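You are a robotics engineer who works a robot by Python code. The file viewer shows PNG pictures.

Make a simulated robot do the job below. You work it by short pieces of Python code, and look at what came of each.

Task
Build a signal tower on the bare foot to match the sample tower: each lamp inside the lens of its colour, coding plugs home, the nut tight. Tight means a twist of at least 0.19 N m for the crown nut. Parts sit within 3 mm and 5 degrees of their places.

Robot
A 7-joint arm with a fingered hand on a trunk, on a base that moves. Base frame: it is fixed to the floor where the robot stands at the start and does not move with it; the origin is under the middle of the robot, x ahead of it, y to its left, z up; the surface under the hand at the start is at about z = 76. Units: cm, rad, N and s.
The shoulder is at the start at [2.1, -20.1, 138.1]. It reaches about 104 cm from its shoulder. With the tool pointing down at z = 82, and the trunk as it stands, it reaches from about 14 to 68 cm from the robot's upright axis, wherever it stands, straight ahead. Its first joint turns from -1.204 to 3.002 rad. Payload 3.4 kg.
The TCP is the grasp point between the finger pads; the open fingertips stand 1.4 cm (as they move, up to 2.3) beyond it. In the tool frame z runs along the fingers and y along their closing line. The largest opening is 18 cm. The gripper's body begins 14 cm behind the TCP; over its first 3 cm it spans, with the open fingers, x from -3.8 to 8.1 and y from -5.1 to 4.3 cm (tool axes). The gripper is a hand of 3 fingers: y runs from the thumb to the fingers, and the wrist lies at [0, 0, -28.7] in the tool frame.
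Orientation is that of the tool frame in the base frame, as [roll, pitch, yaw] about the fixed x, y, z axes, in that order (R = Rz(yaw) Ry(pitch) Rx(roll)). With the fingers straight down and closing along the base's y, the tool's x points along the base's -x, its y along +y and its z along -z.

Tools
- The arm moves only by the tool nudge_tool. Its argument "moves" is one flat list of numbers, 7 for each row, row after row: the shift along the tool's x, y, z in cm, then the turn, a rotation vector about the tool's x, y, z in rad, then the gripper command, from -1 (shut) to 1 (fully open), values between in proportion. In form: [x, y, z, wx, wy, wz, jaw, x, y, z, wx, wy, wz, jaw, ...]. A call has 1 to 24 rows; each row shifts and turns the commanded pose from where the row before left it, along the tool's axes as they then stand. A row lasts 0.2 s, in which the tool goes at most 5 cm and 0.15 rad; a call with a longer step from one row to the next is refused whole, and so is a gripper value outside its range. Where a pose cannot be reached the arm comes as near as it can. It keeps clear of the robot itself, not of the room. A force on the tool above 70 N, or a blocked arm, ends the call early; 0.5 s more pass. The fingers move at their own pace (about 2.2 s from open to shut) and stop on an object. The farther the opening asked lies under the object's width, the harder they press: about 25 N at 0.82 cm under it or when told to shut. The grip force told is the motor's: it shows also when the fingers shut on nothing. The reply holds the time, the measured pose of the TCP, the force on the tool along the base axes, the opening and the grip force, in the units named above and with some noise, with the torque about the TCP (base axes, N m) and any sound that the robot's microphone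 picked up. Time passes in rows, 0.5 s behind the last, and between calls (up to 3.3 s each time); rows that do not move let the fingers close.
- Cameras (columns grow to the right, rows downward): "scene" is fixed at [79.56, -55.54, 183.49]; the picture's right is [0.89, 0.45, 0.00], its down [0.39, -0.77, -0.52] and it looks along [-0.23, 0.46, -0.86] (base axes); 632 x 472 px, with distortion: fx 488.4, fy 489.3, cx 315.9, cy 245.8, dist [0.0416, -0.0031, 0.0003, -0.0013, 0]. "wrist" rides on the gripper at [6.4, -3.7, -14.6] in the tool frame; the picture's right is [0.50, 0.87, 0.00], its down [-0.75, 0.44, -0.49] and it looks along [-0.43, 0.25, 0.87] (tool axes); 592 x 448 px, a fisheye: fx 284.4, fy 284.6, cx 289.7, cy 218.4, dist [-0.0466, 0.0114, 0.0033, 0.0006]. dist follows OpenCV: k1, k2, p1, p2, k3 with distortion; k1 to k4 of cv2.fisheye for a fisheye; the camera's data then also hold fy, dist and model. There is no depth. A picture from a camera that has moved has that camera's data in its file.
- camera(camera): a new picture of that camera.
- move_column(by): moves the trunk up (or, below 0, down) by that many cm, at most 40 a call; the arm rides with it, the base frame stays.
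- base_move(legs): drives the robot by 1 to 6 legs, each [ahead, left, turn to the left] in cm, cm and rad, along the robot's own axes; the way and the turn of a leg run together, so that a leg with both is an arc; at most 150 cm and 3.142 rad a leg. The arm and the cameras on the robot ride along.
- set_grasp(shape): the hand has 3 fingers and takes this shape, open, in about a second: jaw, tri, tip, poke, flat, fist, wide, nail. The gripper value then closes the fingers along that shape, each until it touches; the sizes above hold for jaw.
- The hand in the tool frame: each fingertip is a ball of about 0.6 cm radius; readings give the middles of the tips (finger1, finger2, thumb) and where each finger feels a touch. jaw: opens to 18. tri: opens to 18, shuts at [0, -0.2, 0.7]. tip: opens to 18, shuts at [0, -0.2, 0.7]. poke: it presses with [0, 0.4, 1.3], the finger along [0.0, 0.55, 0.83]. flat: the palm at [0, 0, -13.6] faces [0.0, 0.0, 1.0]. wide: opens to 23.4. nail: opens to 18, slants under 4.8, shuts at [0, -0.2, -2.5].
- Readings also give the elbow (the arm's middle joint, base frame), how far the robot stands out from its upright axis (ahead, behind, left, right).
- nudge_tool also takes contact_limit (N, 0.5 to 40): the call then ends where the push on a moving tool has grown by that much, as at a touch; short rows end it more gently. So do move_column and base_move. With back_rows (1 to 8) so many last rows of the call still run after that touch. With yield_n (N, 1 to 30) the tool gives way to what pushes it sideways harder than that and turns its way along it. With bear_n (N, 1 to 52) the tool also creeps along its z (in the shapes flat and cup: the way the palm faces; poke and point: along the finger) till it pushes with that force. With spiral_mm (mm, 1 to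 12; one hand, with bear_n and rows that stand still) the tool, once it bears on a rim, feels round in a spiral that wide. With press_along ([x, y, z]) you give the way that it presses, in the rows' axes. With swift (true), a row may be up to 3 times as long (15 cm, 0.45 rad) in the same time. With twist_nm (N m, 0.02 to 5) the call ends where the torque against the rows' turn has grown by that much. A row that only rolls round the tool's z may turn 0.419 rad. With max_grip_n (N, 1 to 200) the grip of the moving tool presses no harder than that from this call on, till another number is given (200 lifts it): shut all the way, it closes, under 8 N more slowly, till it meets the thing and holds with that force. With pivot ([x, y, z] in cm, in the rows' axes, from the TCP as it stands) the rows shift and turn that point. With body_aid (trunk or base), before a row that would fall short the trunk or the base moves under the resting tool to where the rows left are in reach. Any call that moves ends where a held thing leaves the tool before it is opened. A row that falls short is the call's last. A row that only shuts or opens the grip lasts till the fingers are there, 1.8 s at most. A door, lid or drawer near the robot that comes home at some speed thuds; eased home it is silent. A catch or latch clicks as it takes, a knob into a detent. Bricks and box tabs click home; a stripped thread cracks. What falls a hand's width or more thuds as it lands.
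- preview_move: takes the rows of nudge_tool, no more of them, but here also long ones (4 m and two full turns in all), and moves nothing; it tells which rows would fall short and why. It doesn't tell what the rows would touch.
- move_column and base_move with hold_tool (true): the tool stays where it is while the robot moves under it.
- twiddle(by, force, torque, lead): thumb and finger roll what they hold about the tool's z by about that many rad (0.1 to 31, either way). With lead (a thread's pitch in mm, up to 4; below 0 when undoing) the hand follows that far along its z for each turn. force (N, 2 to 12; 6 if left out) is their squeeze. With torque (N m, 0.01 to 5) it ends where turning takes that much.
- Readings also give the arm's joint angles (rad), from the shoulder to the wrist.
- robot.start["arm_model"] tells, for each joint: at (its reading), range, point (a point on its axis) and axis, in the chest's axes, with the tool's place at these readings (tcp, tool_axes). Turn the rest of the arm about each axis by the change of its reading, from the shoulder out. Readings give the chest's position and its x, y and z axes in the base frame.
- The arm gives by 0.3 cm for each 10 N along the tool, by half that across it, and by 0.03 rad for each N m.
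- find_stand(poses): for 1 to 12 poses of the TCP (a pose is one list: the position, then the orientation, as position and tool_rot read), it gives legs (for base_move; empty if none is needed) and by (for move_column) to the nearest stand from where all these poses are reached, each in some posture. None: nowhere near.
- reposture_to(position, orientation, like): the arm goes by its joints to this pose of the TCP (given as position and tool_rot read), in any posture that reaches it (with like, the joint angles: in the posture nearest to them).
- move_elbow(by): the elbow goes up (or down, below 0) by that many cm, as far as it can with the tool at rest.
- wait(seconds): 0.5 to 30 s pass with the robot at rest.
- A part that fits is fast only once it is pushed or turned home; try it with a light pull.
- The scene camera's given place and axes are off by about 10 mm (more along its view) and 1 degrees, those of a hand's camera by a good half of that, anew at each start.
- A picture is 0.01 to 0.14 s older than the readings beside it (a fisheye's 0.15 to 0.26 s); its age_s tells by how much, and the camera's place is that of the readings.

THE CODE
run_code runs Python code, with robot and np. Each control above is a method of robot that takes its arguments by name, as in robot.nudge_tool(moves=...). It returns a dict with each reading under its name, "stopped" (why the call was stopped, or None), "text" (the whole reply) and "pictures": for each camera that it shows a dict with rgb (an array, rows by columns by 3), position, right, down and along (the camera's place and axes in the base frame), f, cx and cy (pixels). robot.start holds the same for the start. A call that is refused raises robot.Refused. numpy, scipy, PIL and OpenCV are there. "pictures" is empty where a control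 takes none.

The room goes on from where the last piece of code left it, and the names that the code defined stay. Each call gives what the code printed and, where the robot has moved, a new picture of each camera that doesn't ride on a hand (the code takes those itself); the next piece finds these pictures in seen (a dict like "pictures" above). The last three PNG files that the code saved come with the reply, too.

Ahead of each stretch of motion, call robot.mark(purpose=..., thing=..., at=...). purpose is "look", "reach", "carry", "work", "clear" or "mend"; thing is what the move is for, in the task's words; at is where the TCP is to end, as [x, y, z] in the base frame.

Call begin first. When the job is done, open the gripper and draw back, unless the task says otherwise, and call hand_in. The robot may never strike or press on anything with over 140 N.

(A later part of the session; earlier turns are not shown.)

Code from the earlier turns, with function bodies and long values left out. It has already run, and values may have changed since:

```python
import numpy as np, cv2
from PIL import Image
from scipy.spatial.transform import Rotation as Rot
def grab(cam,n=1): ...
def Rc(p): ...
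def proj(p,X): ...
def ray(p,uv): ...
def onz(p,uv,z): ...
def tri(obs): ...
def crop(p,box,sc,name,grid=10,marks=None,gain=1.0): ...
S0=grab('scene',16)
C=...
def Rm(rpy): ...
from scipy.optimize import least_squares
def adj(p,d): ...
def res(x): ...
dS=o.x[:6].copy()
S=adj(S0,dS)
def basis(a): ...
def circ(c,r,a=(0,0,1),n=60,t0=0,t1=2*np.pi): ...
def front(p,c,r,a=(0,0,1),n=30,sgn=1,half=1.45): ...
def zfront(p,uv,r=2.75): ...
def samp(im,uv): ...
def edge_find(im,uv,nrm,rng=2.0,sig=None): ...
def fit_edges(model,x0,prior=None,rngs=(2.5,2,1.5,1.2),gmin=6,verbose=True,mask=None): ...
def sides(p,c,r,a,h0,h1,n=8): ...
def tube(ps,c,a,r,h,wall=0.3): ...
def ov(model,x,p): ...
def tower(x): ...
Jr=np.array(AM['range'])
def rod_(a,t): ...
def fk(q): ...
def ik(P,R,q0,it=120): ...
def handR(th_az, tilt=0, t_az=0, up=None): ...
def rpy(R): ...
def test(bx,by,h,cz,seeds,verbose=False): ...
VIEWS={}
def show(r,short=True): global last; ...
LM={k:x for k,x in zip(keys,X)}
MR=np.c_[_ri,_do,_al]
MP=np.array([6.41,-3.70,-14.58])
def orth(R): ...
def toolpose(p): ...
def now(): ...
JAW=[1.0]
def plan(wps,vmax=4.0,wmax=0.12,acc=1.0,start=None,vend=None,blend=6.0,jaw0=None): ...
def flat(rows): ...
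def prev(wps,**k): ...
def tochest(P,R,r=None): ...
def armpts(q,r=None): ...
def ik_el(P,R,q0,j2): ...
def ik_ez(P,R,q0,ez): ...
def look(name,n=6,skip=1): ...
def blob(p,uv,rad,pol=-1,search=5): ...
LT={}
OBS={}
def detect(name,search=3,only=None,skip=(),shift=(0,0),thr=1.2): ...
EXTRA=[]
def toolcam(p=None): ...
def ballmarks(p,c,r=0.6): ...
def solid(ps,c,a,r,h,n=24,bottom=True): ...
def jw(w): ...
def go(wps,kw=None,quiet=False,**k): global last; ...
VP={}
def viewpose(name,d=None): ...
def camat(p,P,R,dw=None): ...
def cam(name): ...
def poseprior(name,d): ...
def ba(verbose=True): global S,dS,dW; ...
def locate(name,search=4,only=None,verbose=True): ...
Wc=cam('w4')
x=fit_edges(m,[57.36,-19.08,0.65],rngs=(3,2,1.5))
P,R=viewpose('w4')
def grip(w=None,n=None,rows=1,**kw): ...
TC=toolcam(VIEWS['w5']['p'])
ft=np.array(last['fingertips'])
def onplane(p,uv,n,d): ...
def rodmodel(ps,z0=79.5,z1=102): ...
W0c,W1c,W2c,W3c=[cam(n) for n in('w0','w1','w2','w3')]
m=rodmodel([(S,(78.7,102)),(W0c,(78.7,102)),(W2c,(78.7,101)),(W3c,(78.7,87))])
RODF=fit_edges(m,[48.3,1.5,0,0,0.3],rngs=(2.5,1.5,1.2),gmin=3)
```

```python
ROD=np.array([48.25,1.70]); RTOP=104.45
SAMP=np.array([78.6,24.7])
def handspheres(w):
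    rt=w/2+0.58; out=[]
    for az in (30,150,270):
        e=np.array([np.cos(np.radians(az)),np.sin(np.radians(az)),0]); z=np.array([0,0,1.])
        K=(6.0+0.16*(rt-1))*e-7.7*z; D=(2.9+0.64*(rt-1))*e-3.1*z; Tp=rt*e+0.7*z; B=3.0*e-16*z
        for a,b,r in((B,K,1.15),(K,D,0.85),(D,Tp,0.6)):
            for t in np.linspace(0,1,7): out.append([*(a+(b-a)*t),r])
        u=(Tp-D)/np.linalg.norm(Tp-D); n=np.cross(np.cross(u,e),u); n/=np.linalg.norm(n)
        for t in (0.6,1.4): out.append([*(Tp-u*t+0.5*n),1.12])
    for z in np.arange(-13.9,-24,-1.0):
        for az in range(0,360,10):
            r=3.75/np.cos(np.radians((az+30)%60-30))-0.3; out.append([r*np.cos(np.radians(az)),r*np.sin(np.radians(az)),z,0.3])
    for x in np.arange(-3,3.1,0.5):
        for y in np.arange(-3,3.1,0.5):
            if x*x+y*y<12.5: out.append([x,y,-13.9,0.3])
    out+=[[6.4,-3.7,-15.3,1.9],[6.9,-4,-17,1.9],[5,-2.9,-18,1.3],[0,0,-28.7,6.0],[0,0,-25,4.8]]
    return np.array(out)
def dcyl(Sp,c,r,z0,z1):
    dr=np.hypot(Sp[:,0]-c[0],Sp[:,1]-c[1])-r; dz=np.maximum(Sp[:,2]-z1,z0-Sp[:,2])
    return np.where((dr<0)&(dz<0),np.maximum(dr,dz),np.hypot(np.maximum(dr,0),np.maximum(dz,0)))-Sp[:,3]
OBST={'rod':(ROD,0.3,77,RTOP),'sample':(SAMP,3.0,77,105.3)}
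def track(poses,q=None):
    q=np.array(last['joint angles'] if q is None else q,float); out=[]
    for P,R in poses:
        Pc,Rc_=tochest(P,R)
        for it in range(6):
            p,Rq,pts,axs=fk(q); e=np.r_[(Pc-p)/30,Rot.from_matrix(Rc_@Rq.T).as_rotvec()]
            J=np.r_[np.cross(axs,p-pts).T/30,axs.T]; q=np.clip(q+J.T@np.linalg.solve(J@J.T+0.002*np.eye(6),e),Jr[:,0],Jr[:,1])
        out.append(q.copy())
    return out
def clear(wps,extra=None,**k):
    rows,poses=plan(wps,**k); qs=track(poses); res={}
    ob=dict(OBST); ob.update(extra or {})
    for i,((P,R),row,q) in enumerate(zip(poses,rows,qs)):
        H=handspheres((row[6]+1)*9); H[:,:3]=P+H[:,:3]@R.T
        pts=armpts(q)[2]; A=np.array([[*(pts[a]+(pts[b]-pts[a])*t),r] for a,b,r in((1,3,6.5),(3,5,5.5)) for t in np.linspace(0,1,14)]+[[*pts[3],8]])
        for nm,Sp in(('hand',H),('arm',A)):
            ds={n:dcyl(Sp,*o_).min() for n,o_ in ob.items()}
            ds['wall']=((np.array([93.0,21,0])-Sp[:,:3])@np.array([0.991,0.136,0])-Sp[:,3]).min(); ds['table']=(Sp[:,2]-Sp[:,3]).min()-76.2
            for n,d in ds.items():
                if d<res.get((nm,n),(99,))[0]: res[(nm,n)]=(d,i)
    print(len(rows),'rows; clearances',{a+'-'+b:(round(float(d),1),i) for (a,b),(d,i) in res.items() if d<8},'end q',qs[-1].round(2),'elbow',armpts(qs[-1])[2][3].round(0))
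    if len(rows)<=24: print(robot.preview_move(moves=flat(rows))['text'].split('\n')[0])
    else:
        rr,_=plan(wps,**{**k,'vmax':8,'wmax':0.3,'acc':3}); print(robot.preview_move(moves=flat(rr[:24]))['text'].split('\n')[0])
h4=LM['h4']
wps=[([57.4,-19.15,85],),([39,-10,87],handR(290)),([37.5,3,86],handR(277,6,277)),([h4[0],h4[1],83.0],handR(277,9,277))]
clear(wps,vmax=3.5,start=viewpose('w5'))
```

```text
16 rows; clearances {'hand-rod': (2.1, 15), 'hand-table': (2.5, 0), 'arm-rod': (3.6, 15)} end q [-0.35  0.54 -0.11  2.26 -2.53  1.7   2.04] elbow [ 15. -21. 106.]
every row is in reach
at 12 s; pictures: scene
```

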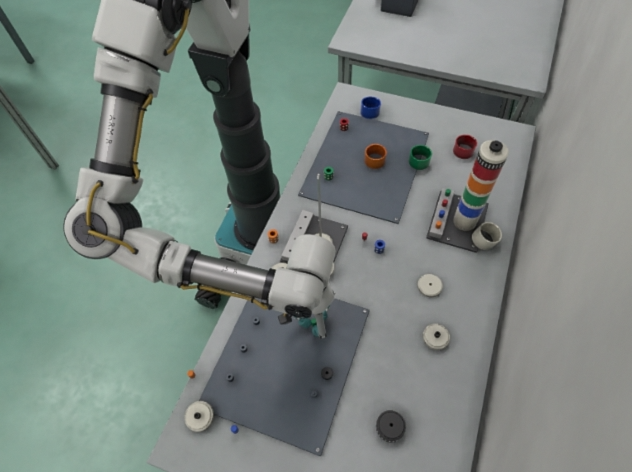

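```python
def topblob(p,uv,rad):
    "centre of a plug's bright top face, by an edge fit in the picture"
    c=np.array(uv,float); r=rad
    for it in range(4):
        t=np.linspace(0,2*np.pi,48,endpoint=False); nr=np.c_[np.cos(t),np.sin(t)]
        e,g=edge_find(p['rgb'],c+r*nr,nr,2.5); ok=g>4
        o=least_squares(lambda x:(np.linalg.norm(e[ok]-x[:2],axis=1)-x[2])/0.4,[*c,r],loss='cauchy'); c=o.x[:2]; r=o.x[2]
    return c,r
a,ra=topblob(VIEWS['w4']['p'],(296.5,201),10.5); b,rb=topblob(VIEWS['w5']['p'],(306,206.5),10.5); print(a,ra,b,rb)
W4c,W5c=cam('w4'),cam('w5')
t0=onz(W4c,a,79.45)[0]; t1=onz(W5c,b,79.42)[0]; print(t0,t1)
P5,R5=viewpose('w5')
pin=np.array([t0[0],t0[1],76.5]); axw=(t1-pin)/np.linalg.norm(t1-pin)
HP=dict(tip=R5.T@(pin-P5),ax=R5.T@axw); print(HP,np.degrees(np.arccos(axw[2])))
def upright(th_az,ax_tool,a=(0,0,1)):
    "hand orientation, thumb about at th_az, that turns the held thing's axis to a"
    R=handR(th_az); v=R@ax_tool; a=np.array(a,float); a/=np.linalg.norm(a); c=np.cross(v,a); n=np.linalg.norm(c)
    return R if n<1e-9 else rod_(c/n,np.arctan2(n,v@a))@R
Rg=upright(277,HP['ax']); Pg=np.array([h4[0],h4[1],h4[2]+1.2])-Rg@HP['tip']; print(Pg,-Rg[:,2])
wps=[([57.4,-19.15,85],),([39,-10,87],handR(290)),([37.5,3,86],Rg),(Pg,Rg)]
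clear(wps,vmax=3.5,start=viewpose('w5'))
crop(W5c,(275,170,325,225),14,'b.png',grid=5,gain=1.8,marks=[proj(W5c,[pin,t1])])
```

```text
[297.38385107 201.32495565] 10.95480804094345 [306.73454748 205.91634604] 10.240290300784167
[ 57.38631803 -19.03516539  79.45      ] [ 56.95344914 -18.66816582  79.42      ]
{'tip': array([-0.08622937,  0.07979691,  2.7539979 ]), 'ax': array([ 0.02077678,  0.1919915 , -0.98117725])} 10.998420609786972
[41.47542327  5.66064508 82.56982398] [ 0.04401977 -0.18802826  0.98117666]
16 rows; clearances {'hand-rod': (1.2, 15), 'hand-table': (2.5, 0), 'arm-rod': (2.8, 15)} end q [-0.36  0.56 -0.09  2.22 -2.46  1.67  2.01] elbow [ 15. -22. 107.]
every row is in reach
at 12 s; pictures: scene, b.png
```

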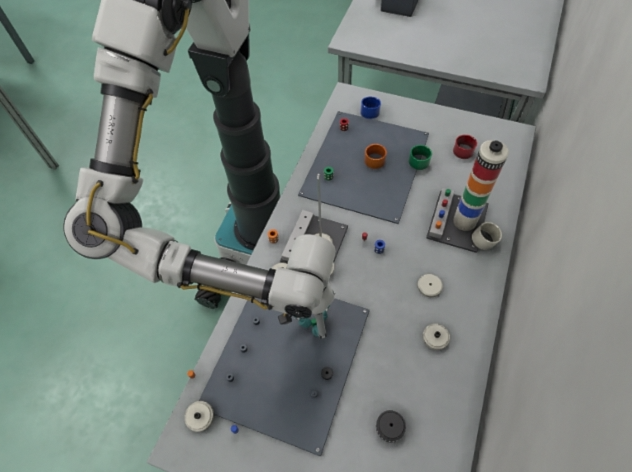

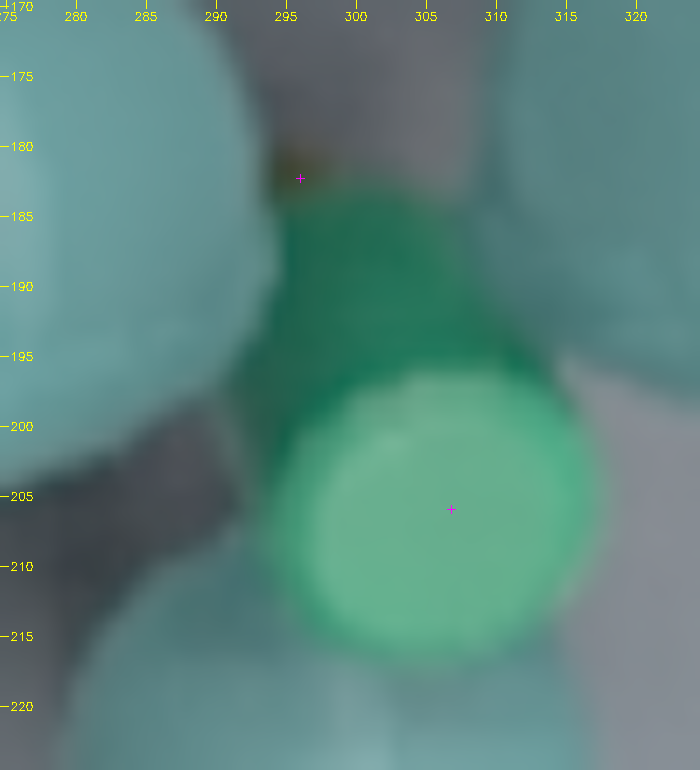

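```python
for az in (265,255,245):
    Rg=upright(az,HP['ax']); Pg=np.array([h4[0],h4[1],h4[2]+1.2])-Rg@HP['tip']
    clear([([57.4,-19.15,85],),([39,-10,87],handR(280)),([37,3,86],Rg),(Pg,Rg),(Pg-[0,0,2.4],)],vmax=3.5,start=viewpose('w5'))
```

```text
17 rows; clearances {'hand-rod': (1.7, 16), 'hand-table': (2.2, 16), 'arm-rod': (2.2, 16)} end q [-0.43  0.5  -0.05  2.2  -2.54  1.6   2.14] elbow [ 12. -21. 106.]
every row is in reach
17 rows; clearances {'hand-rod': (2.6, 16), 'hand-table': (2.2, 16), 'arm-rod': (3.1, 16)} end q [-0.47  0.45 -0.01  2.22 -2.59  1.59  2.26] elbow [ 10. -19. 106.]
every row is in reach
19 rows; clearances {'hand-rod': (2.1, 16), 'hand-table': (2.2, 18), 'arm-rod': (4.0, 18)} end q [-0.51  0.38  0.03  2.25 -2.64  1.58  2.38] elbow [  8. -17. 106.]
every row is in reach
at 12 s; pictures: scene
```

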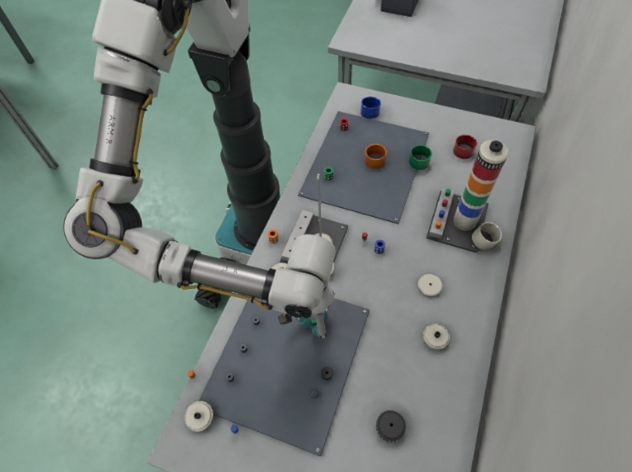

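```python
Rg=upright(257,HP['ax']); Pg=np.array([h4[0],h4[1],h4[2]+1.1])-Rg@HP['tip']
robot.mark(purpose='carry',thing='green coding plug',at=[float(v) for v in Pg-[0,0,2.2]])
r=go([([57.4,-19.15,85],),([39,-10,87],handR(280)),([37,3,86],Rg),(Pg,Rg)],vmax=3.5,start=viewpose('w5'),vend=0.6)
look('w6',8); locate('w6',5)
Wc=cam('w6')
crop(Wc,(0,0,592,448),2,'a.png',grid=50,marks=[proj(Wc,LM[k]) for k in LT])
P,R=viewpose('w6')
crop(Wc,(265,150,335,225),12,'b.png',grid=5,gain=1.3,marks=[proj(Wc,[P+R@HP['tip'],P+R@(HP['tip']+2.97*HP['ax']),LM['h4']])])
```

```text
17 rows; stopped None
clock: 16.1
position: [41.4, 5.62, 82.66]
tool_rot: [2.941, -0.023, 2.913]
contact_force: [0.5, 0.4, -0.4]
torque: [0.0, 0.01, -0.02]
grip_width: 1.14
grip_force: 5.6
fingertips: [[1.08, 0.56, 0.7], [-0.97, 0.58, 0.75], [0.05, -0.89, 0.65]]
touch: [[0.67, 0.51, 0.7], [-0.73, 0.37, 0.71], [-0.06, -0.53, 0.65]]
joint angles: [-0.447, 0.445, 0.005, 2.285, -2.564, 1.672, 2.257]
elbow: [11.05, -18.82, 105.4]
joints allow a turn about the tool's z of: [1.222, -6.109]
trunk travel left (down, up): [-48.7, 5.6]
w6 at [41.15  5.68 82.52] tilt [-0.023 -0.198] corr [-0.33  0.02 -0.09] {'cap': 1.0, 'laB': 0.8, 'm2a': 0.1, 'fs2': 0.7}
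at 16 s; pictures: scene, a.png, b.png
```

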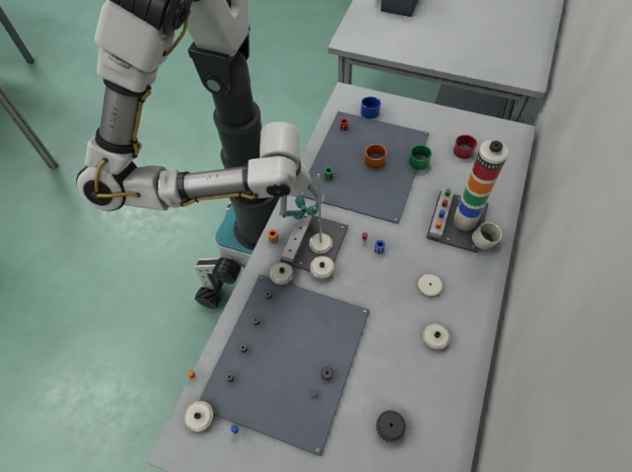

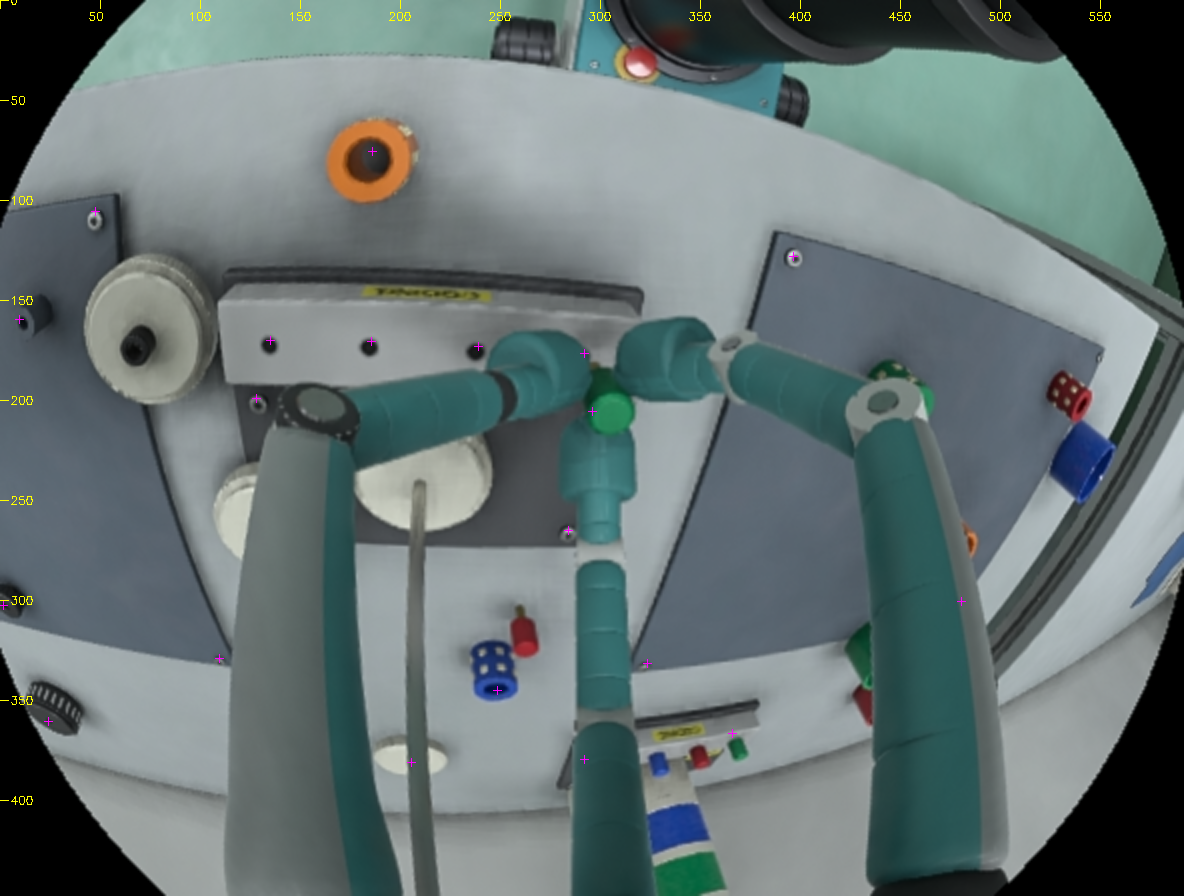

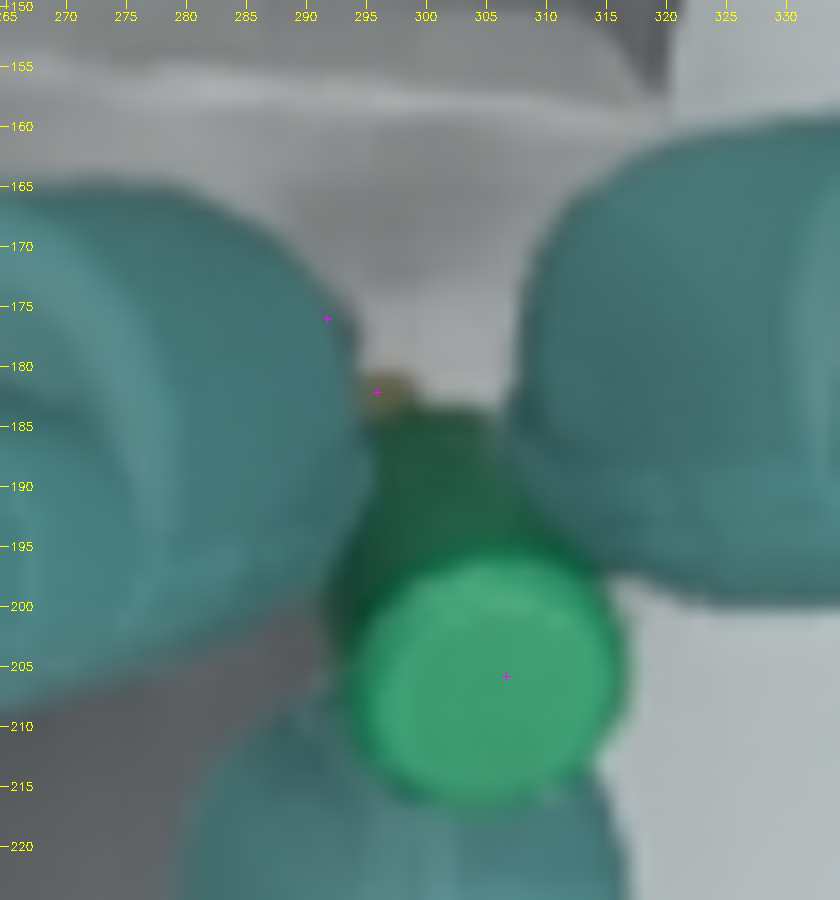

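```python
def setobs(name,d):
    p=cam(name); OBS[name]={}
    for k,uv in d.items():
        pol,r,sg=LT[k]; dist=np.linalg.norm(LM[k]-p['position']); rad=r*p['f']/dist
        if pol==1 and rad>3.2: b=screw(p,uv,rad)
        else: b=blob(p,uv,rad,pol,3)
        if b is not None: OBS[name][k]=b[0]
    print({k:v.round(1).tolist() for k,v in OBS[name].items()})
def screw(p,uv,rad):
    b=blob(p,uv,rad*1.35,1,3); return b
setobs('w6',{'h1':(134.7,172.5),'h2':(184.7,173.5),'h3':(238,175.5),'laO':(184,80),'m2a':(397,129),'m1a':(47.5,109.5),'laB':(248,345),'cap':(205,379),'fs2':(284,266.5),'m2b':(322,332.5),'p1':(12,162.5)})
del OBS['w6']['cap']
detect('w4',3,only=['p1','p2','nut','buz','cap','m1b'])
EXTRA[:]=[lambda d:np.array([((MP+MR@d[:3])[2]+14.3)/0.25])]
ba()
Wc=cam('w6')
crop(Wc,(0,40,320,300),4,'a.png',grid=20,marks=[proj(Wc,LM[k]) for k in LT]+[v for v in OBS['w6'].values()])
```

```text
{'h1': [134.2, 172.3], 'h2': [184.1, 173.4], 'h3': [237.1, 175.4], 'laO': [184.1, 79.2], 'm2a': [396.7, 128.5], 'm1a': [46.2, 108.6], 'laB': [247.4, 344.5], 'fs2': [284.1, 265.0], 'p1': [10.7, 161.3]}
Traceback (most recent call last):
  File "code30", line 13, in <module>
    del OBS['w6']['cap']
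        ~~~~~~~~~^^^^^^^
KeyError: 'cap'
at 16 s; pictures: none, as the robot has not moved
```

```python
OBS['w6'].pop('cap',None)
OBS['w6'].update({'m1a':np.array([47.4,109.4]),'fs2':np.array([284.0,266.5])})
print(detect('w4',3,only=['p1','p2','nut','buz','cap','m1b']))
EXTRA[:]=[lambda d:np.array([((MP+MR@d[:3])[2]+14.3)/0.25])]
ba()
Wc=cam('w6')
crop(Wc,(0,40,320,300),4,'a.png',grid=20,marks=[proj(Wc,LM[k]) for k in LT])
```

```text
{'p1': [-0.2, -0.0], 'p2': [-0.3, -0.0], 'nut': [0.0, -0.2], 'cap': [0.1, 0.2], 'm1b': [-0.0, -0.0]}
dW [-0.3902  0.1973  0.3992 -0.002  -0.0041  0.0119] sd [0.0922 0.1225 0.1986 0.0014 0.0016 0.0024] cam in tool [  5.9   -3.85 -14.33]
S 20 med 0.16 {} 
w0 16 med 0.1 {} ([0.1, 0.03, 0.07], [0.0, -0.9, -0.5], [-0.04, 0.02, -0.06])
w1 19 med 0.24 {} ([0.08, -0.17, 0.02], [-0.2, -1.0, 0.5], [0.02, -0.02, -0.01])
w2 19 med 0.15 {} ([0.02, -0.08, -0.03], [-2.2, -0.2, 0.6], [-0.05, -0.04, -0.11])
w3 8 med 0.09 {} ([0.05, -0.16, 0.05], [0.7, -0.7, 0.4], [0.04, 0.15, -0.05])
w4 5 med 0.07 {} ([-0.07, 0.03, 0.06], [-0.8, 0.8, 0.2], [-0.0, 0.08, 0.1])
w5 6 med 0.18 {} ([-0.05, 0.01, -0.01], [-1.1, 0.3, 0.1], [0.02, 0.07, 0.03])
w6 9 med 0.11 {} ([-0.1, -0.0, -0.01], [0.7, -0.0, 0.3], [-0.02, 0.04, -0.06])
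h1 [43.   -4.65 78.83]; h2 [42.56 -1.09 78.84]; h3 [42.12  2.46 78.84]; h4 [41.69  6.04 78.83]; p1 [ 43.68 -17.25  78.08]; p2 [ 44.53 -24.18  78.07]; p3 [ 45.36 -31.11  78.08]; p4 [ 46.22 -38.02  78.07]; nut [ 64.77 -27.77  77.94]; buz [ 81.33 -31.62  78.77]; cap [77.31  2.85 77.28]; laO [36.45 -2.11 78.73]; laB [62.24  6.99 78.89]; m1a [ 39.57 -13.67  76.7 ]; m1b [ 65.98 -10.4   76.69]; m1c [ 69.84 -42.32  76.69]; m2a [36.34 13.99 76.69]; m2b [62.61 17.17 76.69]; fs1 [46.46 -5.74 77.01]; fs2 [51.19  8.58 77.01]; fs3 [44.86  7.7  77.02]; ss1 [76.9  17.1  77.02];
at 16 s; pictures: a.png
```

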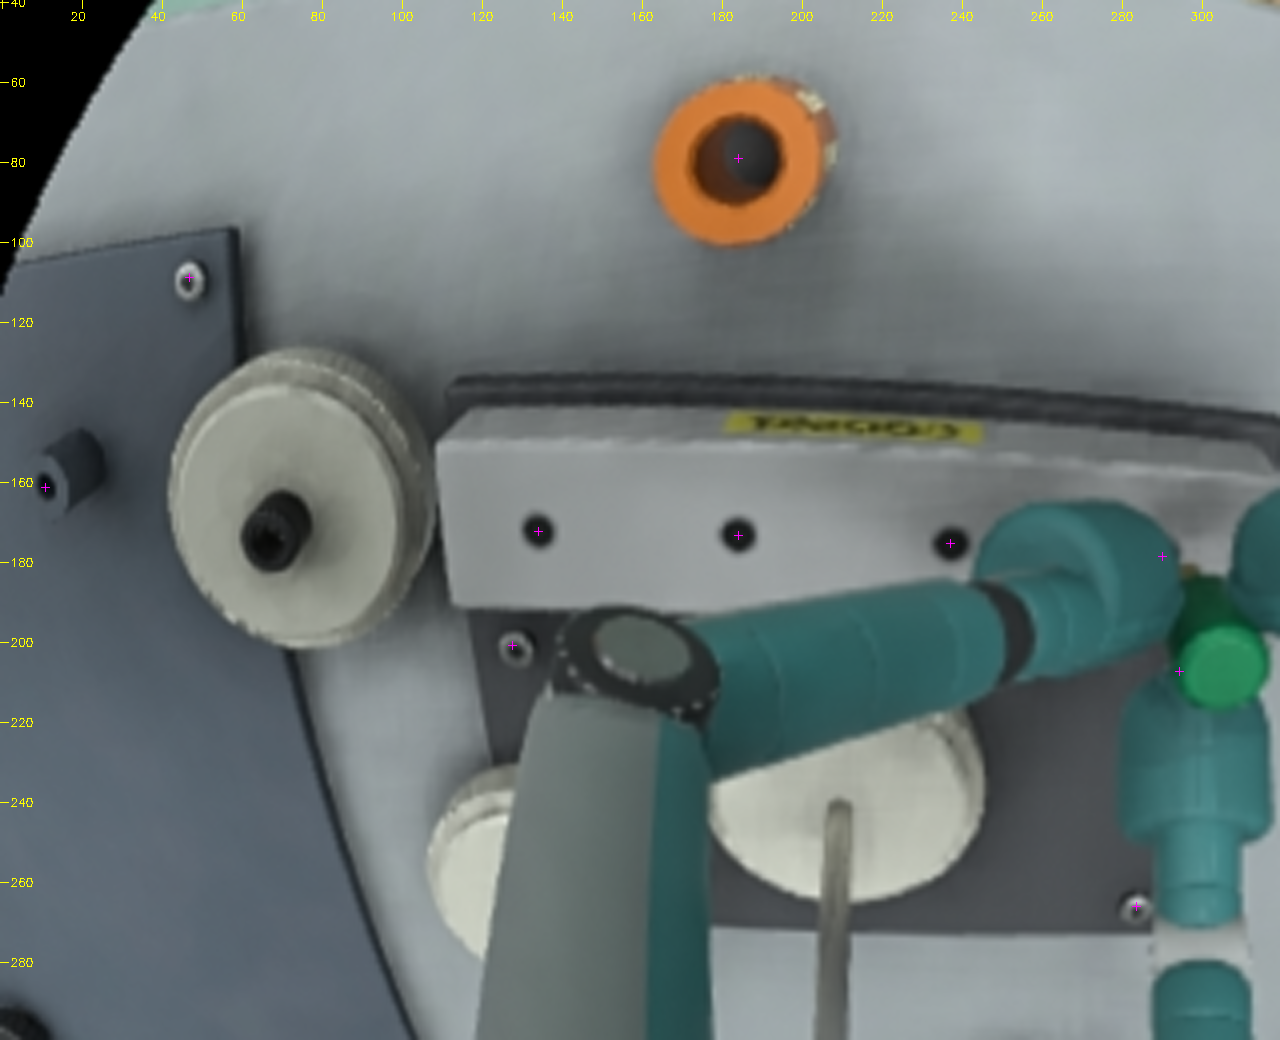

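```python
W4c,W5c,W6c=cam('w4'),cam('w5'),cam('w6')
m=lambda x:solid([S,cam('w2'),cam('w3'),W4c],x[:3],(0,0),x[3],x[4])
x=fit_edges(m,[57.45,-19.3,77.7,0.62,1.85],rngs=(3,2,1.5,1.2))
ztop=x[2]+x[4]
t0=onz(W4c,a,ztop)[0]; t1=onz(W5c,b,ztop-0.05)[0]
P5,R5=viewpose('w5');pin=np.array([t0[0],t0[1],76.55]); axw=(t1-pin)/np.linalg.norm(t1-pin)
HP=dict(tip=R5.T@(pin-P5),ax=R5.T@axw,L=np.linalg.norm(t1-pin)); print(HP)
c6,_=topblob(W6c,(305.5,206),10.5); print(c6,b)
P,R=viewpose('w6'); tipw=P+R@HP['tip']; print('tip',tipw,'axis',R@HP['ax'],'hole',LM['h4'],'d',LM['h4']-tipw)
crop(W6c,(280,165,325,225),14,'b.png',grid=5,gain=1.3,marks=[proj(W6c,circ(tipw,0.2,R@HP['ax'],16)),proj(W6c,circ(LM['h4'],0.25,n=16)),proj(W6c,circ(tipw+R@HP['ax']*1.2,0.62,R@HP['ax'],30)),proj(W6c,circ(tipw+R@HP['ax']*HP['L'],0.62,R@HP['ax'],30))])
Sx=grab('scene',8); Sx=adj(Sx,dS)
crop(Sx,(275,185,335,240),14,'a.png',grid=5,gain=1.2,marks=[proj(S,[tipw,LM['h4'],tipw+R@HP['ax']*HP['L']])])
```

```text
fit [ 57.443 -19.362  77.988   0.606   1.723] sd [0.005 0.019 0.061 0.007 0.054] medres px 0.28 n 189
{'tip': array([ 0.13360953, -0.11097865,  2.68683613]), 'ax': array([ 0.01615156,  0.18027787, -0.98348367]), 'L': np.float64(3.1621971372580258)}
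[305.95691012 206.35024643] [306.73454748 205.91634604]
tip [41.29234423  6.11142813 79.94675518] axis [ 0.00172949 -0.01884052  0.99982213] hole [41.69363579  6.04479665 78.83049699] d [ 0.40129157 -0.06663148 -1.11625819]
at 16 s; pictures: b.png, a.png
```

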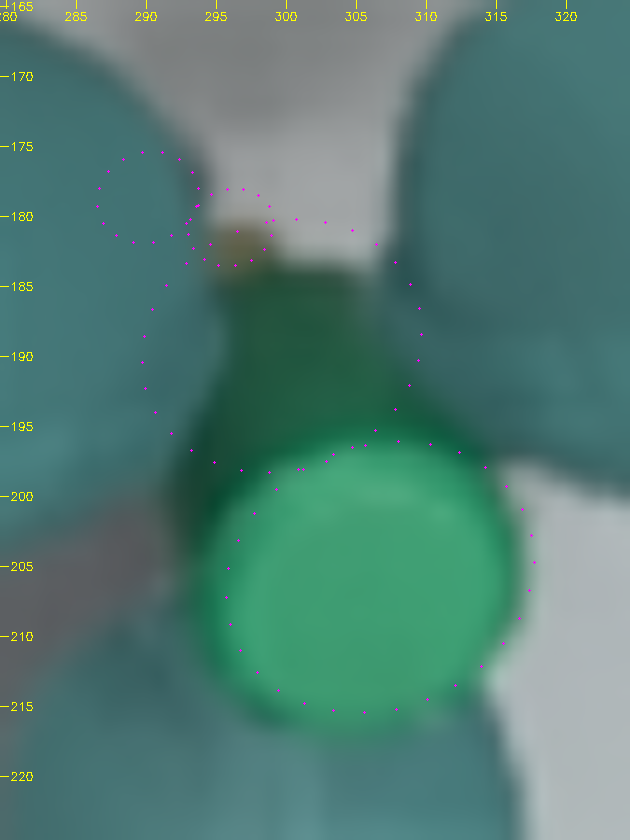

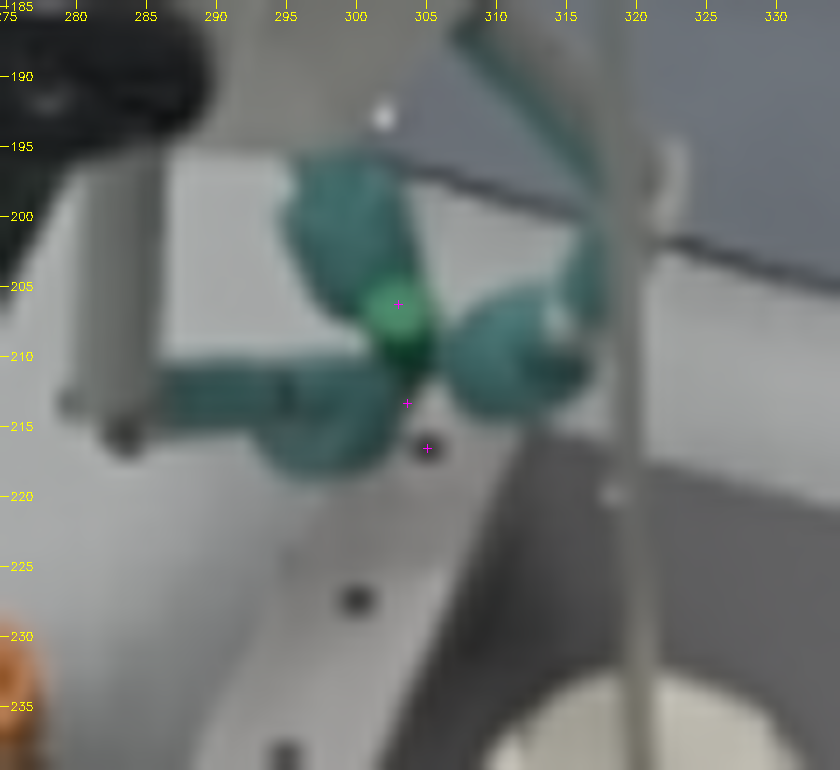

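```python
TC=toolcam(); HP['tip']=onplane(TC,(296.3,182.6),np.array([0,0,1.]),2.67)
top=onplane(TC,c6,np.array([0,0,1.]),-0.32); HP['L']=np.linalg.norm(top-HP['tip']); HP['ax']=(top-HP['tip'])/HP['L']; print(HP)
Rg=upright(257,HP['ax']); Pg=LM['h4']+[0,0,0.3]-Rg@HP['tip']; print(Pg,viewpose('w6')[0])
r=go([(Pg,Rg)],start=viewpose('w6'),vmax=0.5,acc=0.35,kw=dict(max_grip_n=15))
look('w7',8); locate('w7',4,only=['h1','h2','h3','laO','laB','m2a'])
Wc=cam('w7');P,R=viewpose('w7'); tipw=P+R@HP['tip'];print('tip',tipw,'d',LM['h4']-tipw)
crop(Wc,(280,165,325,225),14,'b.png',grid=5,gain=1.3,marks=[proj(Wc,circ(tipw,0.18,R@HP['ax'],16)),proj(Wc,circ(LM['h4'],0.25,n=16)),proj(Wc,circ(tipw+R@HP['ax']*HP['L'],0.62,R@HP['ax'],30))])
Sx=adj(grab('scene',8),dS)
crop(Sx,(285,195,325,235),18,'a.png',grid=5,gain=1.2,marks=[proj(S,[tipw,LM['h4'],tipw+R@HP['ax']*HP['L']])])
```

```text
{'tip': array([ 0.03663767, -0.03512378,  2.67      ]), 'ax': array([ 0.02023094,  0.16567106, -0.98597353]), 'L': np.float64(3.0325357611912627)}
[41.69031762  5.62719851 81.7681241 ] [41.38327009  5.65570829 82.59879375]
3 rows; stopped None
clock: 17.2
position: [41.75, 5.78, 81.64]
tool_rot: [2.976, -0.021, 2.912]
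contact_force: [-0.6, 0.6, -1.0]
torque: [-0.02, 0.0, -0.01]
grip_width: 1.23
grip_force: 15.0
fingertips: [[0.96, 0.61, 0.57], [-0.98, 0.59, 0.6], [-0.08, -0.77, 0.56]]
touch: [[0.6, 0.49, 0.71], [-0.6, 0.54, 0.6], [0.01, -0.45, 0.64]]
joint angles: [-0.424, 0.438, -0.024, 2.264, -2.608, 1.686, 2.265]
elbow: [11.39, -18.5, 104.94]
joints allow a turn about the tool's z of: [1.222, -6.109]
trunk travel left (down, up): [-48.7, 5.6]
w7 at [41.68  5.6  81.73] tilt [-0.018 -0.166] corr [-0.03 -0.15  0.01] {'h1': 0.0, 'h2': 0.1, 'h3': 0.2, 'laO': 0.8, 'laB': 0.7}
tip [41.682467    6.0172998  79.09629687] d [ 0.01116879  0.02749685 -0.26579988]
at 17 s; pictures: scene, b.png, a.png
```

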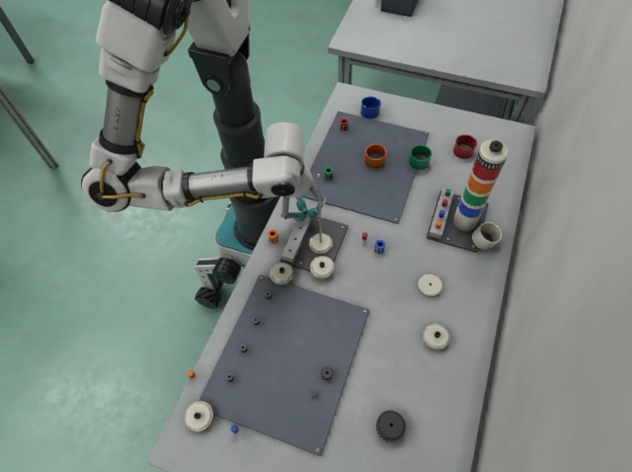

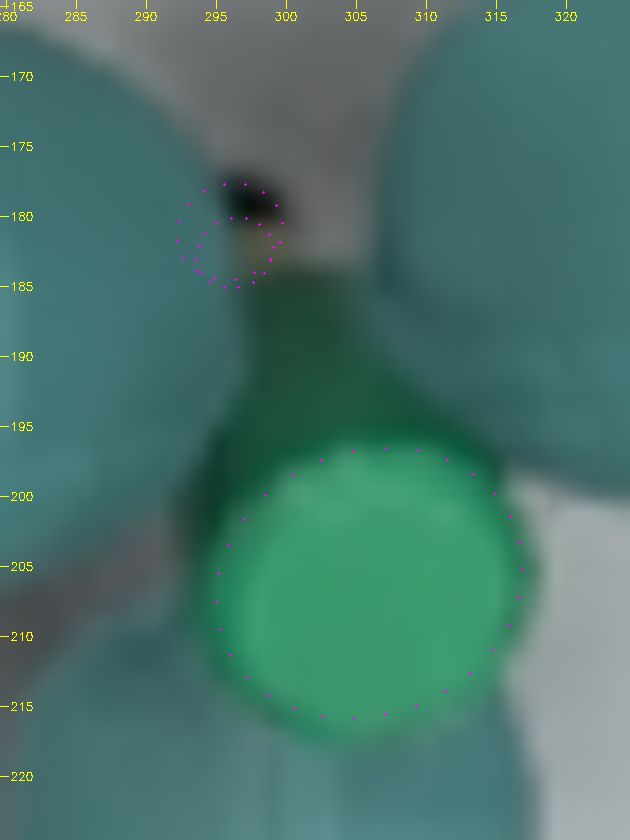

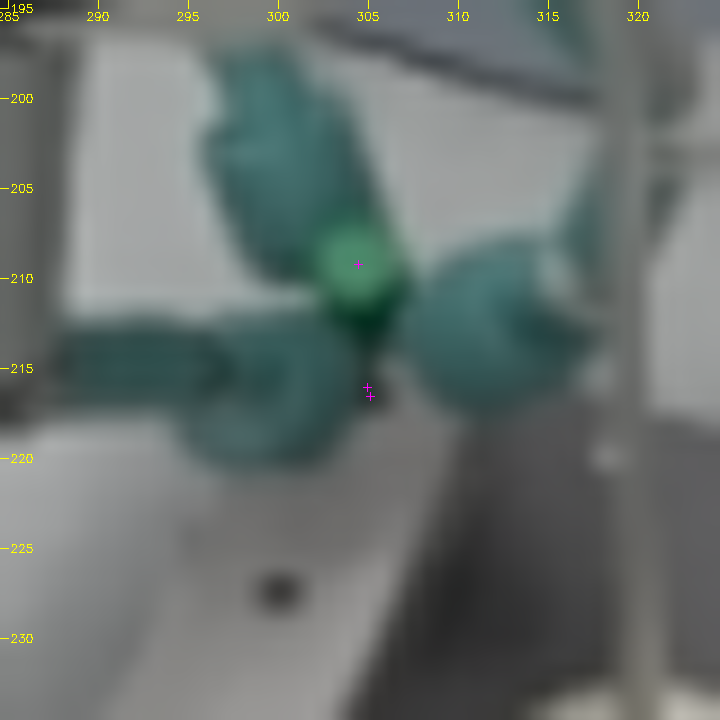

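```python
def line(dw,step=0.25,R=None,jaw=None,**kw):
    "straight move by dw (base axes) in equal rows"
    R=now()[1] if R is None else R; dw=np.array(dw,float); n=max(1,int(np.ceil(np.linalg.norm(dw)/step-1e-6))); d=R.T@dw/n
    j=JAW[0] if jaw is None else jaw
    r=robot.nudge_tool(moves=flat([[*d,0,0,0,j]]*n),**kw); JAW[0]=j; print('stopped',r['stopped']); show(r); return r
robot.mark(purpose='work',thing='green coding plug',at=[41.69,5.62,80.2])
r=line([0.01,0.02,-1.7],0.2,contact_limit=14)
look('w8',8); locate('w8',4,only=['h1','h2','h3','laO','laB','m2a'])
Wc=cam('w8');P,R=viewpose('w8'); tipw=P+R@HP['tip'];print('tip',tipw,'d',LM['h4']-tipw)
crop(Wc,(270,160,335,225),12,'b.png',grid=5,gain=1.3,marks=[proj(Wc,circ(LM['h4'],0.62,n=30)),proj(Wc,circ(tipw+R@HP['ax']*HP['L'],0.62,R@HP['ax'],30))])
```

```text
stopped None
clock: 19.5
position: [41.66, 5.7, 80.3]
tool_rot: [2.972, -0.019, 2.912]
contact_force: [-0.7, -1.8, 9.7]
torque: [0.01, 0.0, 0.01]
grip_width: 1.23
grip_force: 15.7
fingertips: [[0.96, 0.61, 0.57], [-0.98, 0.59, 0.6], [0.02, -0.78, 0.51]]
touch: [[0.72, 0.49, 0.61], [-0.51, 0.52, 0.64], [0.05, -0.42, 0.56]]
joint angles: [-0.433, 0.433, -0.033, 2.229, -2.618, 1.644, 2.246]
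elbow: [11.21, -18.43, 105.04]
joints allow a turn about the tool's z of: [1.222, -6.109]
trunk travel left (down, up): [-48.7, 5.6]
w8 at [41.69  5.62 80.36] tilt [-0.021 -0.168] corr [-0.04 -0.12  0.05] {'h1': 0.1, 'h2': 0.2, 'laO': 0.6, 'laB': 0.3}
tip [41.69941221  6.04504894 77.72185056] d [-0.00577641 -0.00025229  1.10864643]
at 20 s; pictures: scene, b.png
```

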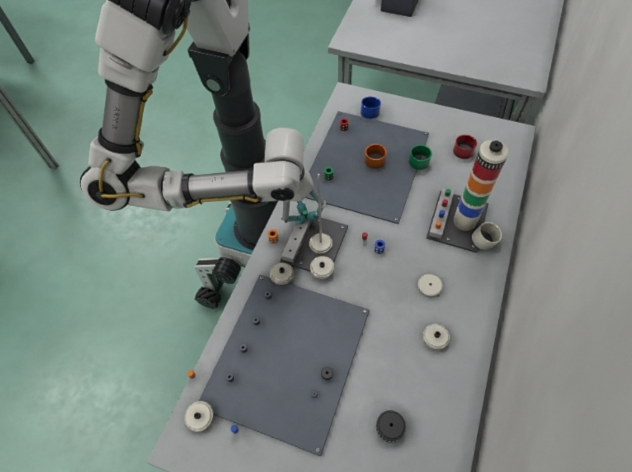

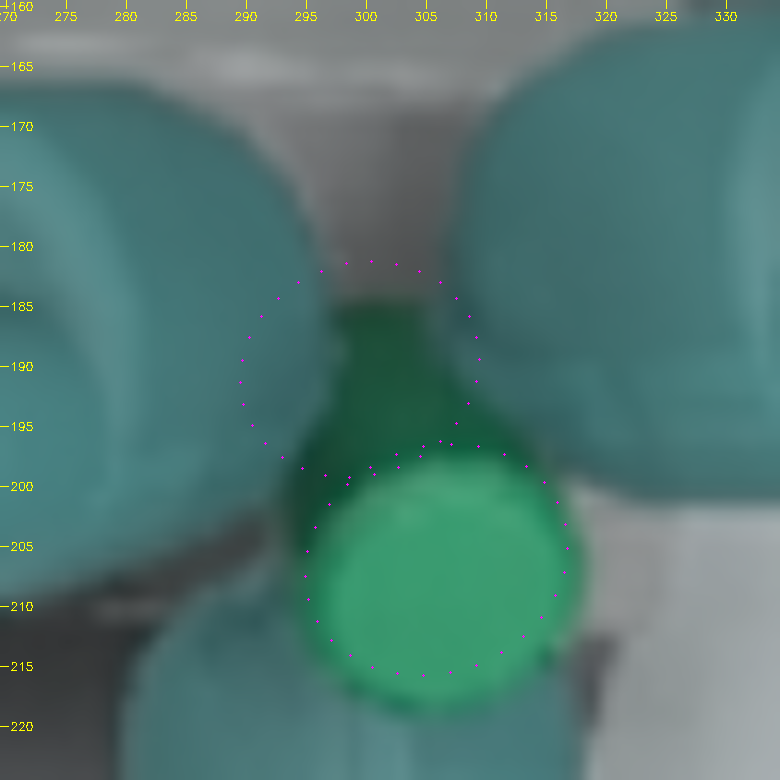

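```python
def height_on_axis(p,uv,xy):
    f=lambda z:proj(p,[xy[0],xy[1],z[0]])[0]-uv
    o=least_squares(f,[80.]); return round(float(o.x[0]),2),o.fun.round(1)
c8,_=topblob(Wc,(306.5,208),10.5); print(c8,height_on_axis(Wc,c8,LM['h4']))
m=lambda x:solid([S,cam('w0'),cam('w1'),cam('w2')],[x[0],x[1],LM['h1'][2]],(0,0),0.63,x[2])
for k,c in (('sO',(73.3,18.0)),('sB',(72.9,21.5)),('sR',(72.4,25.1)),('sG',(72.0,28.6))):
    X_,e=tri([(S,C[k][0]),(cam('w0'),C[k][1])]); print(k,X_.round(2)); fit_edges(m,[X_[0],X_[1],1.8],rngs=(1.5,1.2,1.2))
Sx=adj(grab('scene',12),dS)
a_=crop(Sx,(290,198,320,228),20,None,grid=5,gain=1.2,marks=[proj(S,[LM['h4']+[0,0,z] for z in (0,1.8,2.3)])])
b_=crop(S0,(428,183,458,213),20,None,grid=5,gain=1.2)
Image.fromarray(np.hstack([a_,b_])).save('a.png')
```

```text
[306.87513336 207.68574372] (80.9, array([-0.3,  0.1]))
sO [73.37 17.83 80.88]
fit [73.449 18.197  1.741] sd [0.011 0.017 0.024] medres px 0.18 n 224
sB [72.95 21.5  80.66]
fit [73.021 21.772  1.693] sd [0.012 0.017 0.032] medres px 0.2 n 215
sR [72.55 24.93 80.87]
fit [72.581 25.35   1.599] sd [0.012 0.019 0.029] medres px 0.18 n 225
sG [72.15 28.7  80.48]
fit [72.152 28.954  1.594] sd [0.012 0.021 0.026] medres px 0.17 n 232
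at 20 s; pictures: a.png
```

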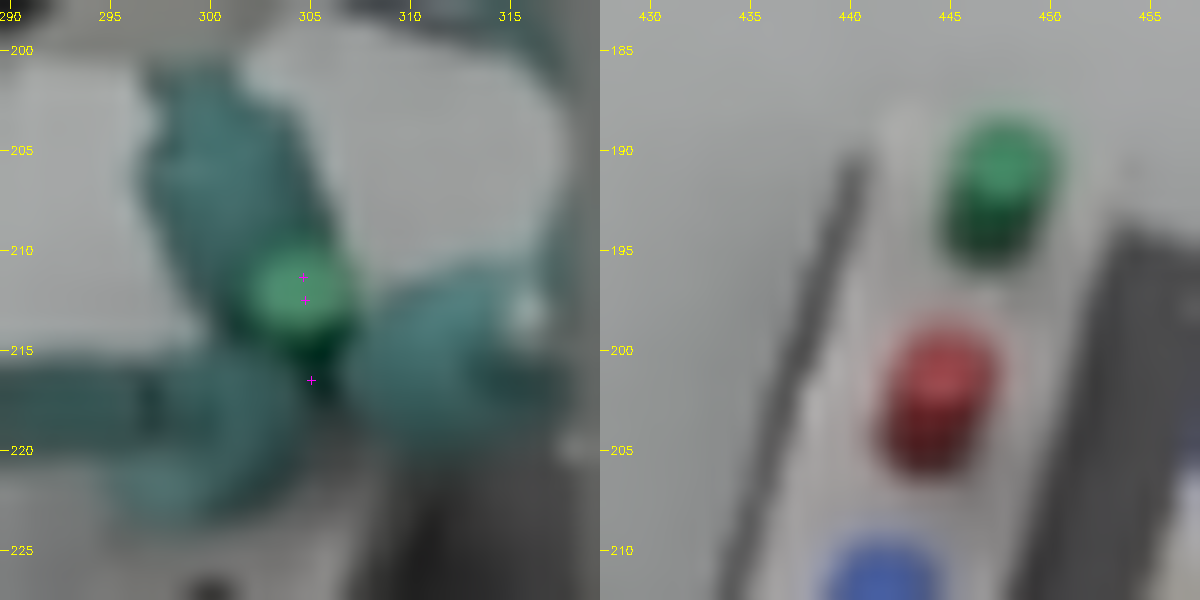

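```python
r=line([0,0,-0.8],0.16,contact_limit=14,max_grip_n=25)
look('w9',8); locate('w9',4,only=['h1','h2','h3','laO','laB','m2a'])
Wc=cam('w9');P,R=viewpose('w9')
c8,_=topblob(Wc,(306.5,208),10.5); print(c8,height_on_axis(Wc,c8,LM['h4']))
crop(Wc,(270,160,335,225),12,'b.png',grid=5,gain=1.3,marks=[proj(Wc,circ(LM['h4'],0.6,n=30)),proj(Wc,circ(LM['h4']+[0,0,1.65],0.6,n=30))])
```

```text
stopped stopped in row 5: the force on the tool changed by as much as was asked; the commanded pose now lies on the row's line, as far along as the tool got
clock: 21.3
position: [41.63, 5.65, 80.04]
tool_rot: [2.974, -0.019, 2.912]
contact_force: [-0.1, -0.9, 3.5]
torque: [0.05, 0.0, -0.02]
grip_width: 1.36
grip_force: 25.2
fingertips: [[0.96, 0.61, 0.57], [-0.97, 0.5, 0.58], [-0.01, -0.65, 0.39]]
touch: [[0.67, 0.43, 0.61], [-0.65, 0.53, 0.61], [0.05, -0.34, 0.51]]
joint angles: [-0.433, 0.433, -0.035, 2.225, -2.621, 1.641, 2.246]
elbow: [11.04, -18.05, 104.99]
joints allow a turn about the tool's z of: [1.222, -6.109]
trunk travel left (down, up): [-48.7, 5.6]
stopped in row 5: the force on the tool changed by as much as was asked; the commanded pose now lies on the row's line, as far along as the tool got
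w9 at [41.69  5.61 80.08] tilt [-0.021 -0.167] corr [-0.03 -0.2   0.03] {'h1': 0.2, 'h2': 0.2, 'laO': 0.9, 'laB': 0.9, 'm2a': 0.9}
[309.53694    208.56256221] (80.79, array([-2. ,  0.8]))
at 21 s; pictures: scene, b.png
```

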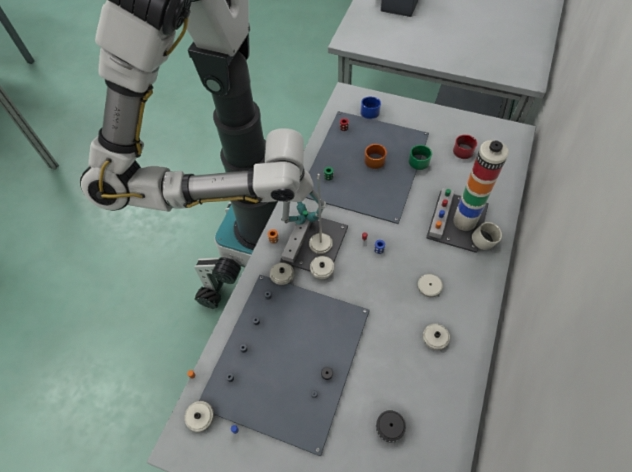

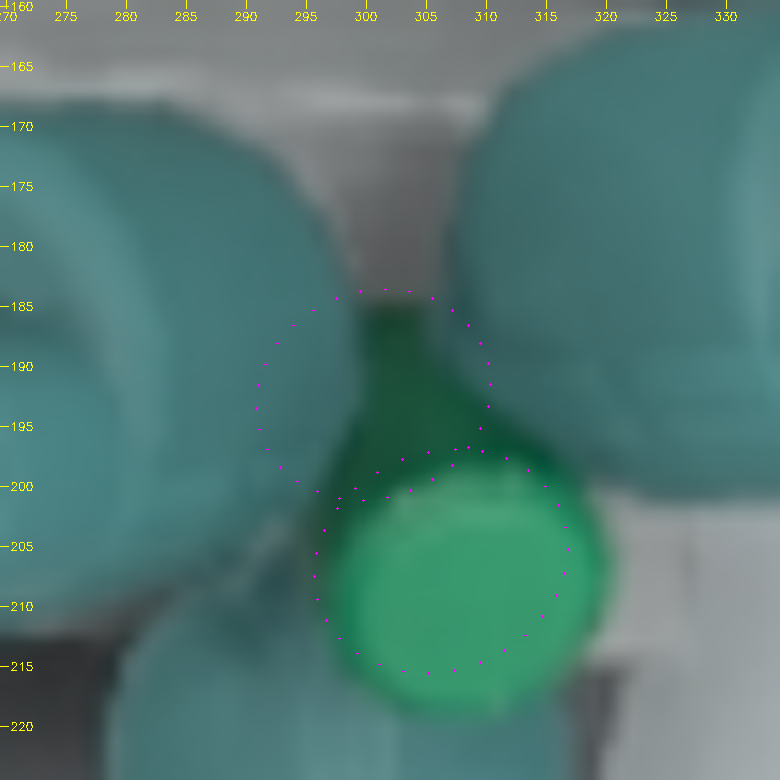

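```python
P,R=viewpose('w9')
wps=[(P+[0,0,0.15],R,jw(2.6)),(P+[0,0,4.0],R,jw(3.4)),([41.5,9.5,87],handR(265),jw(3.6))]
clear(wps,vmax=2,acc=0.6,start=(P,R))
robot.mark(purpose='clear',thing='green coding plug',at=[41.5,9.5,87])
r=robot.nudge_tool(moves=[0,0,0,0,0,0,jw(2.8)]); JAW[0]=jw(2.8); print(r['grip_width'],r['contact_force'])
r=go(wps[1:],vmax=2,acc=0.6,start=(P,R))
look('w10',8); locate('w10',4,only=['h1','h2','h3','laO','laB','m2a','m1a','fs2'])
Wc=cam('w10')
crop(Wc,(0,0,592,448),2,'a.png',grid=50,marks=[proj(Wc,LM[k]) for k in LT])
u=proj(Wc,LM['h4']+[0,0,1])[0]
Sx=adj(grab('scene',12),dS)
a_=crop(Wc,(u[0]-25,u[1]-25,u[0]+25,u[1]+25),12,None,grid=5,gain=1.2,marks=[proj(Wc,circ(LM['h4'],0.62,n=30)),proj(Wc,circ(LM['h4']+[0,0,1.8],0.62,n=30))])
b_=crop(Sx,(290,198,320,228),20,None,grid=5,gain=1.2,marks=[proj(S,circ(LM['h4'],0.62,n=30)),proj(S,circ(LM['h4']+[0,0,1.8],0.62,n=30))])
Image.fromarray(np.hstack([a_[:600,:600],b_])).save('b.png')
```

```text
8 rows; clearances {'hand-rod': (2.0, 0), 'hand-table': (2.5, 0), 'arm-rod': (2.7, 0)} end q [-0.18  0.41 -0.28  2.36 -2.76  2.01  2.34] elbow [ 19. -16. 103.]
every row is in reach
2.82 [0.7, 4.2, 12.1]
8 rows; stopped None
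clock: 25.1
position: [41.56, 9.58, 86.88]
tool_rot: [-3.136, 0.0, 3.057]
contact_force: [-0.1, 0.2, -0.5]
torque: [-0.04, 0.0, 0.0]
grip_width: 3.46
grip_force: 0.1
fingertips: [[2.15, 1.21, 0.79], [-2.14, 1.11, 0.71], [-0.03, -2.43, 0.67]]
joint angles: [-0.049, 0.559, -0.459, 2.337, -2.637, 1.972, 2.557]
elbow: [24.17, -19.4, 104.94]
joints allow a turn about the tool's z of: [0.524, -6.283]
trunk travel left (down, up): [-48.7, 5.6]
w10 at [41.51  9.46 86.78] tilt [0.001 0.005] corr [-0.11 -0.14 -0.12] {'h1': 0.4, 'h2': 0.1, 'h3': 0.4, 'laB': 0.5, 'm2a': 0.4, 'fs2': 0.5}
at 25 s; pictures: scene, a.png, b.png
```

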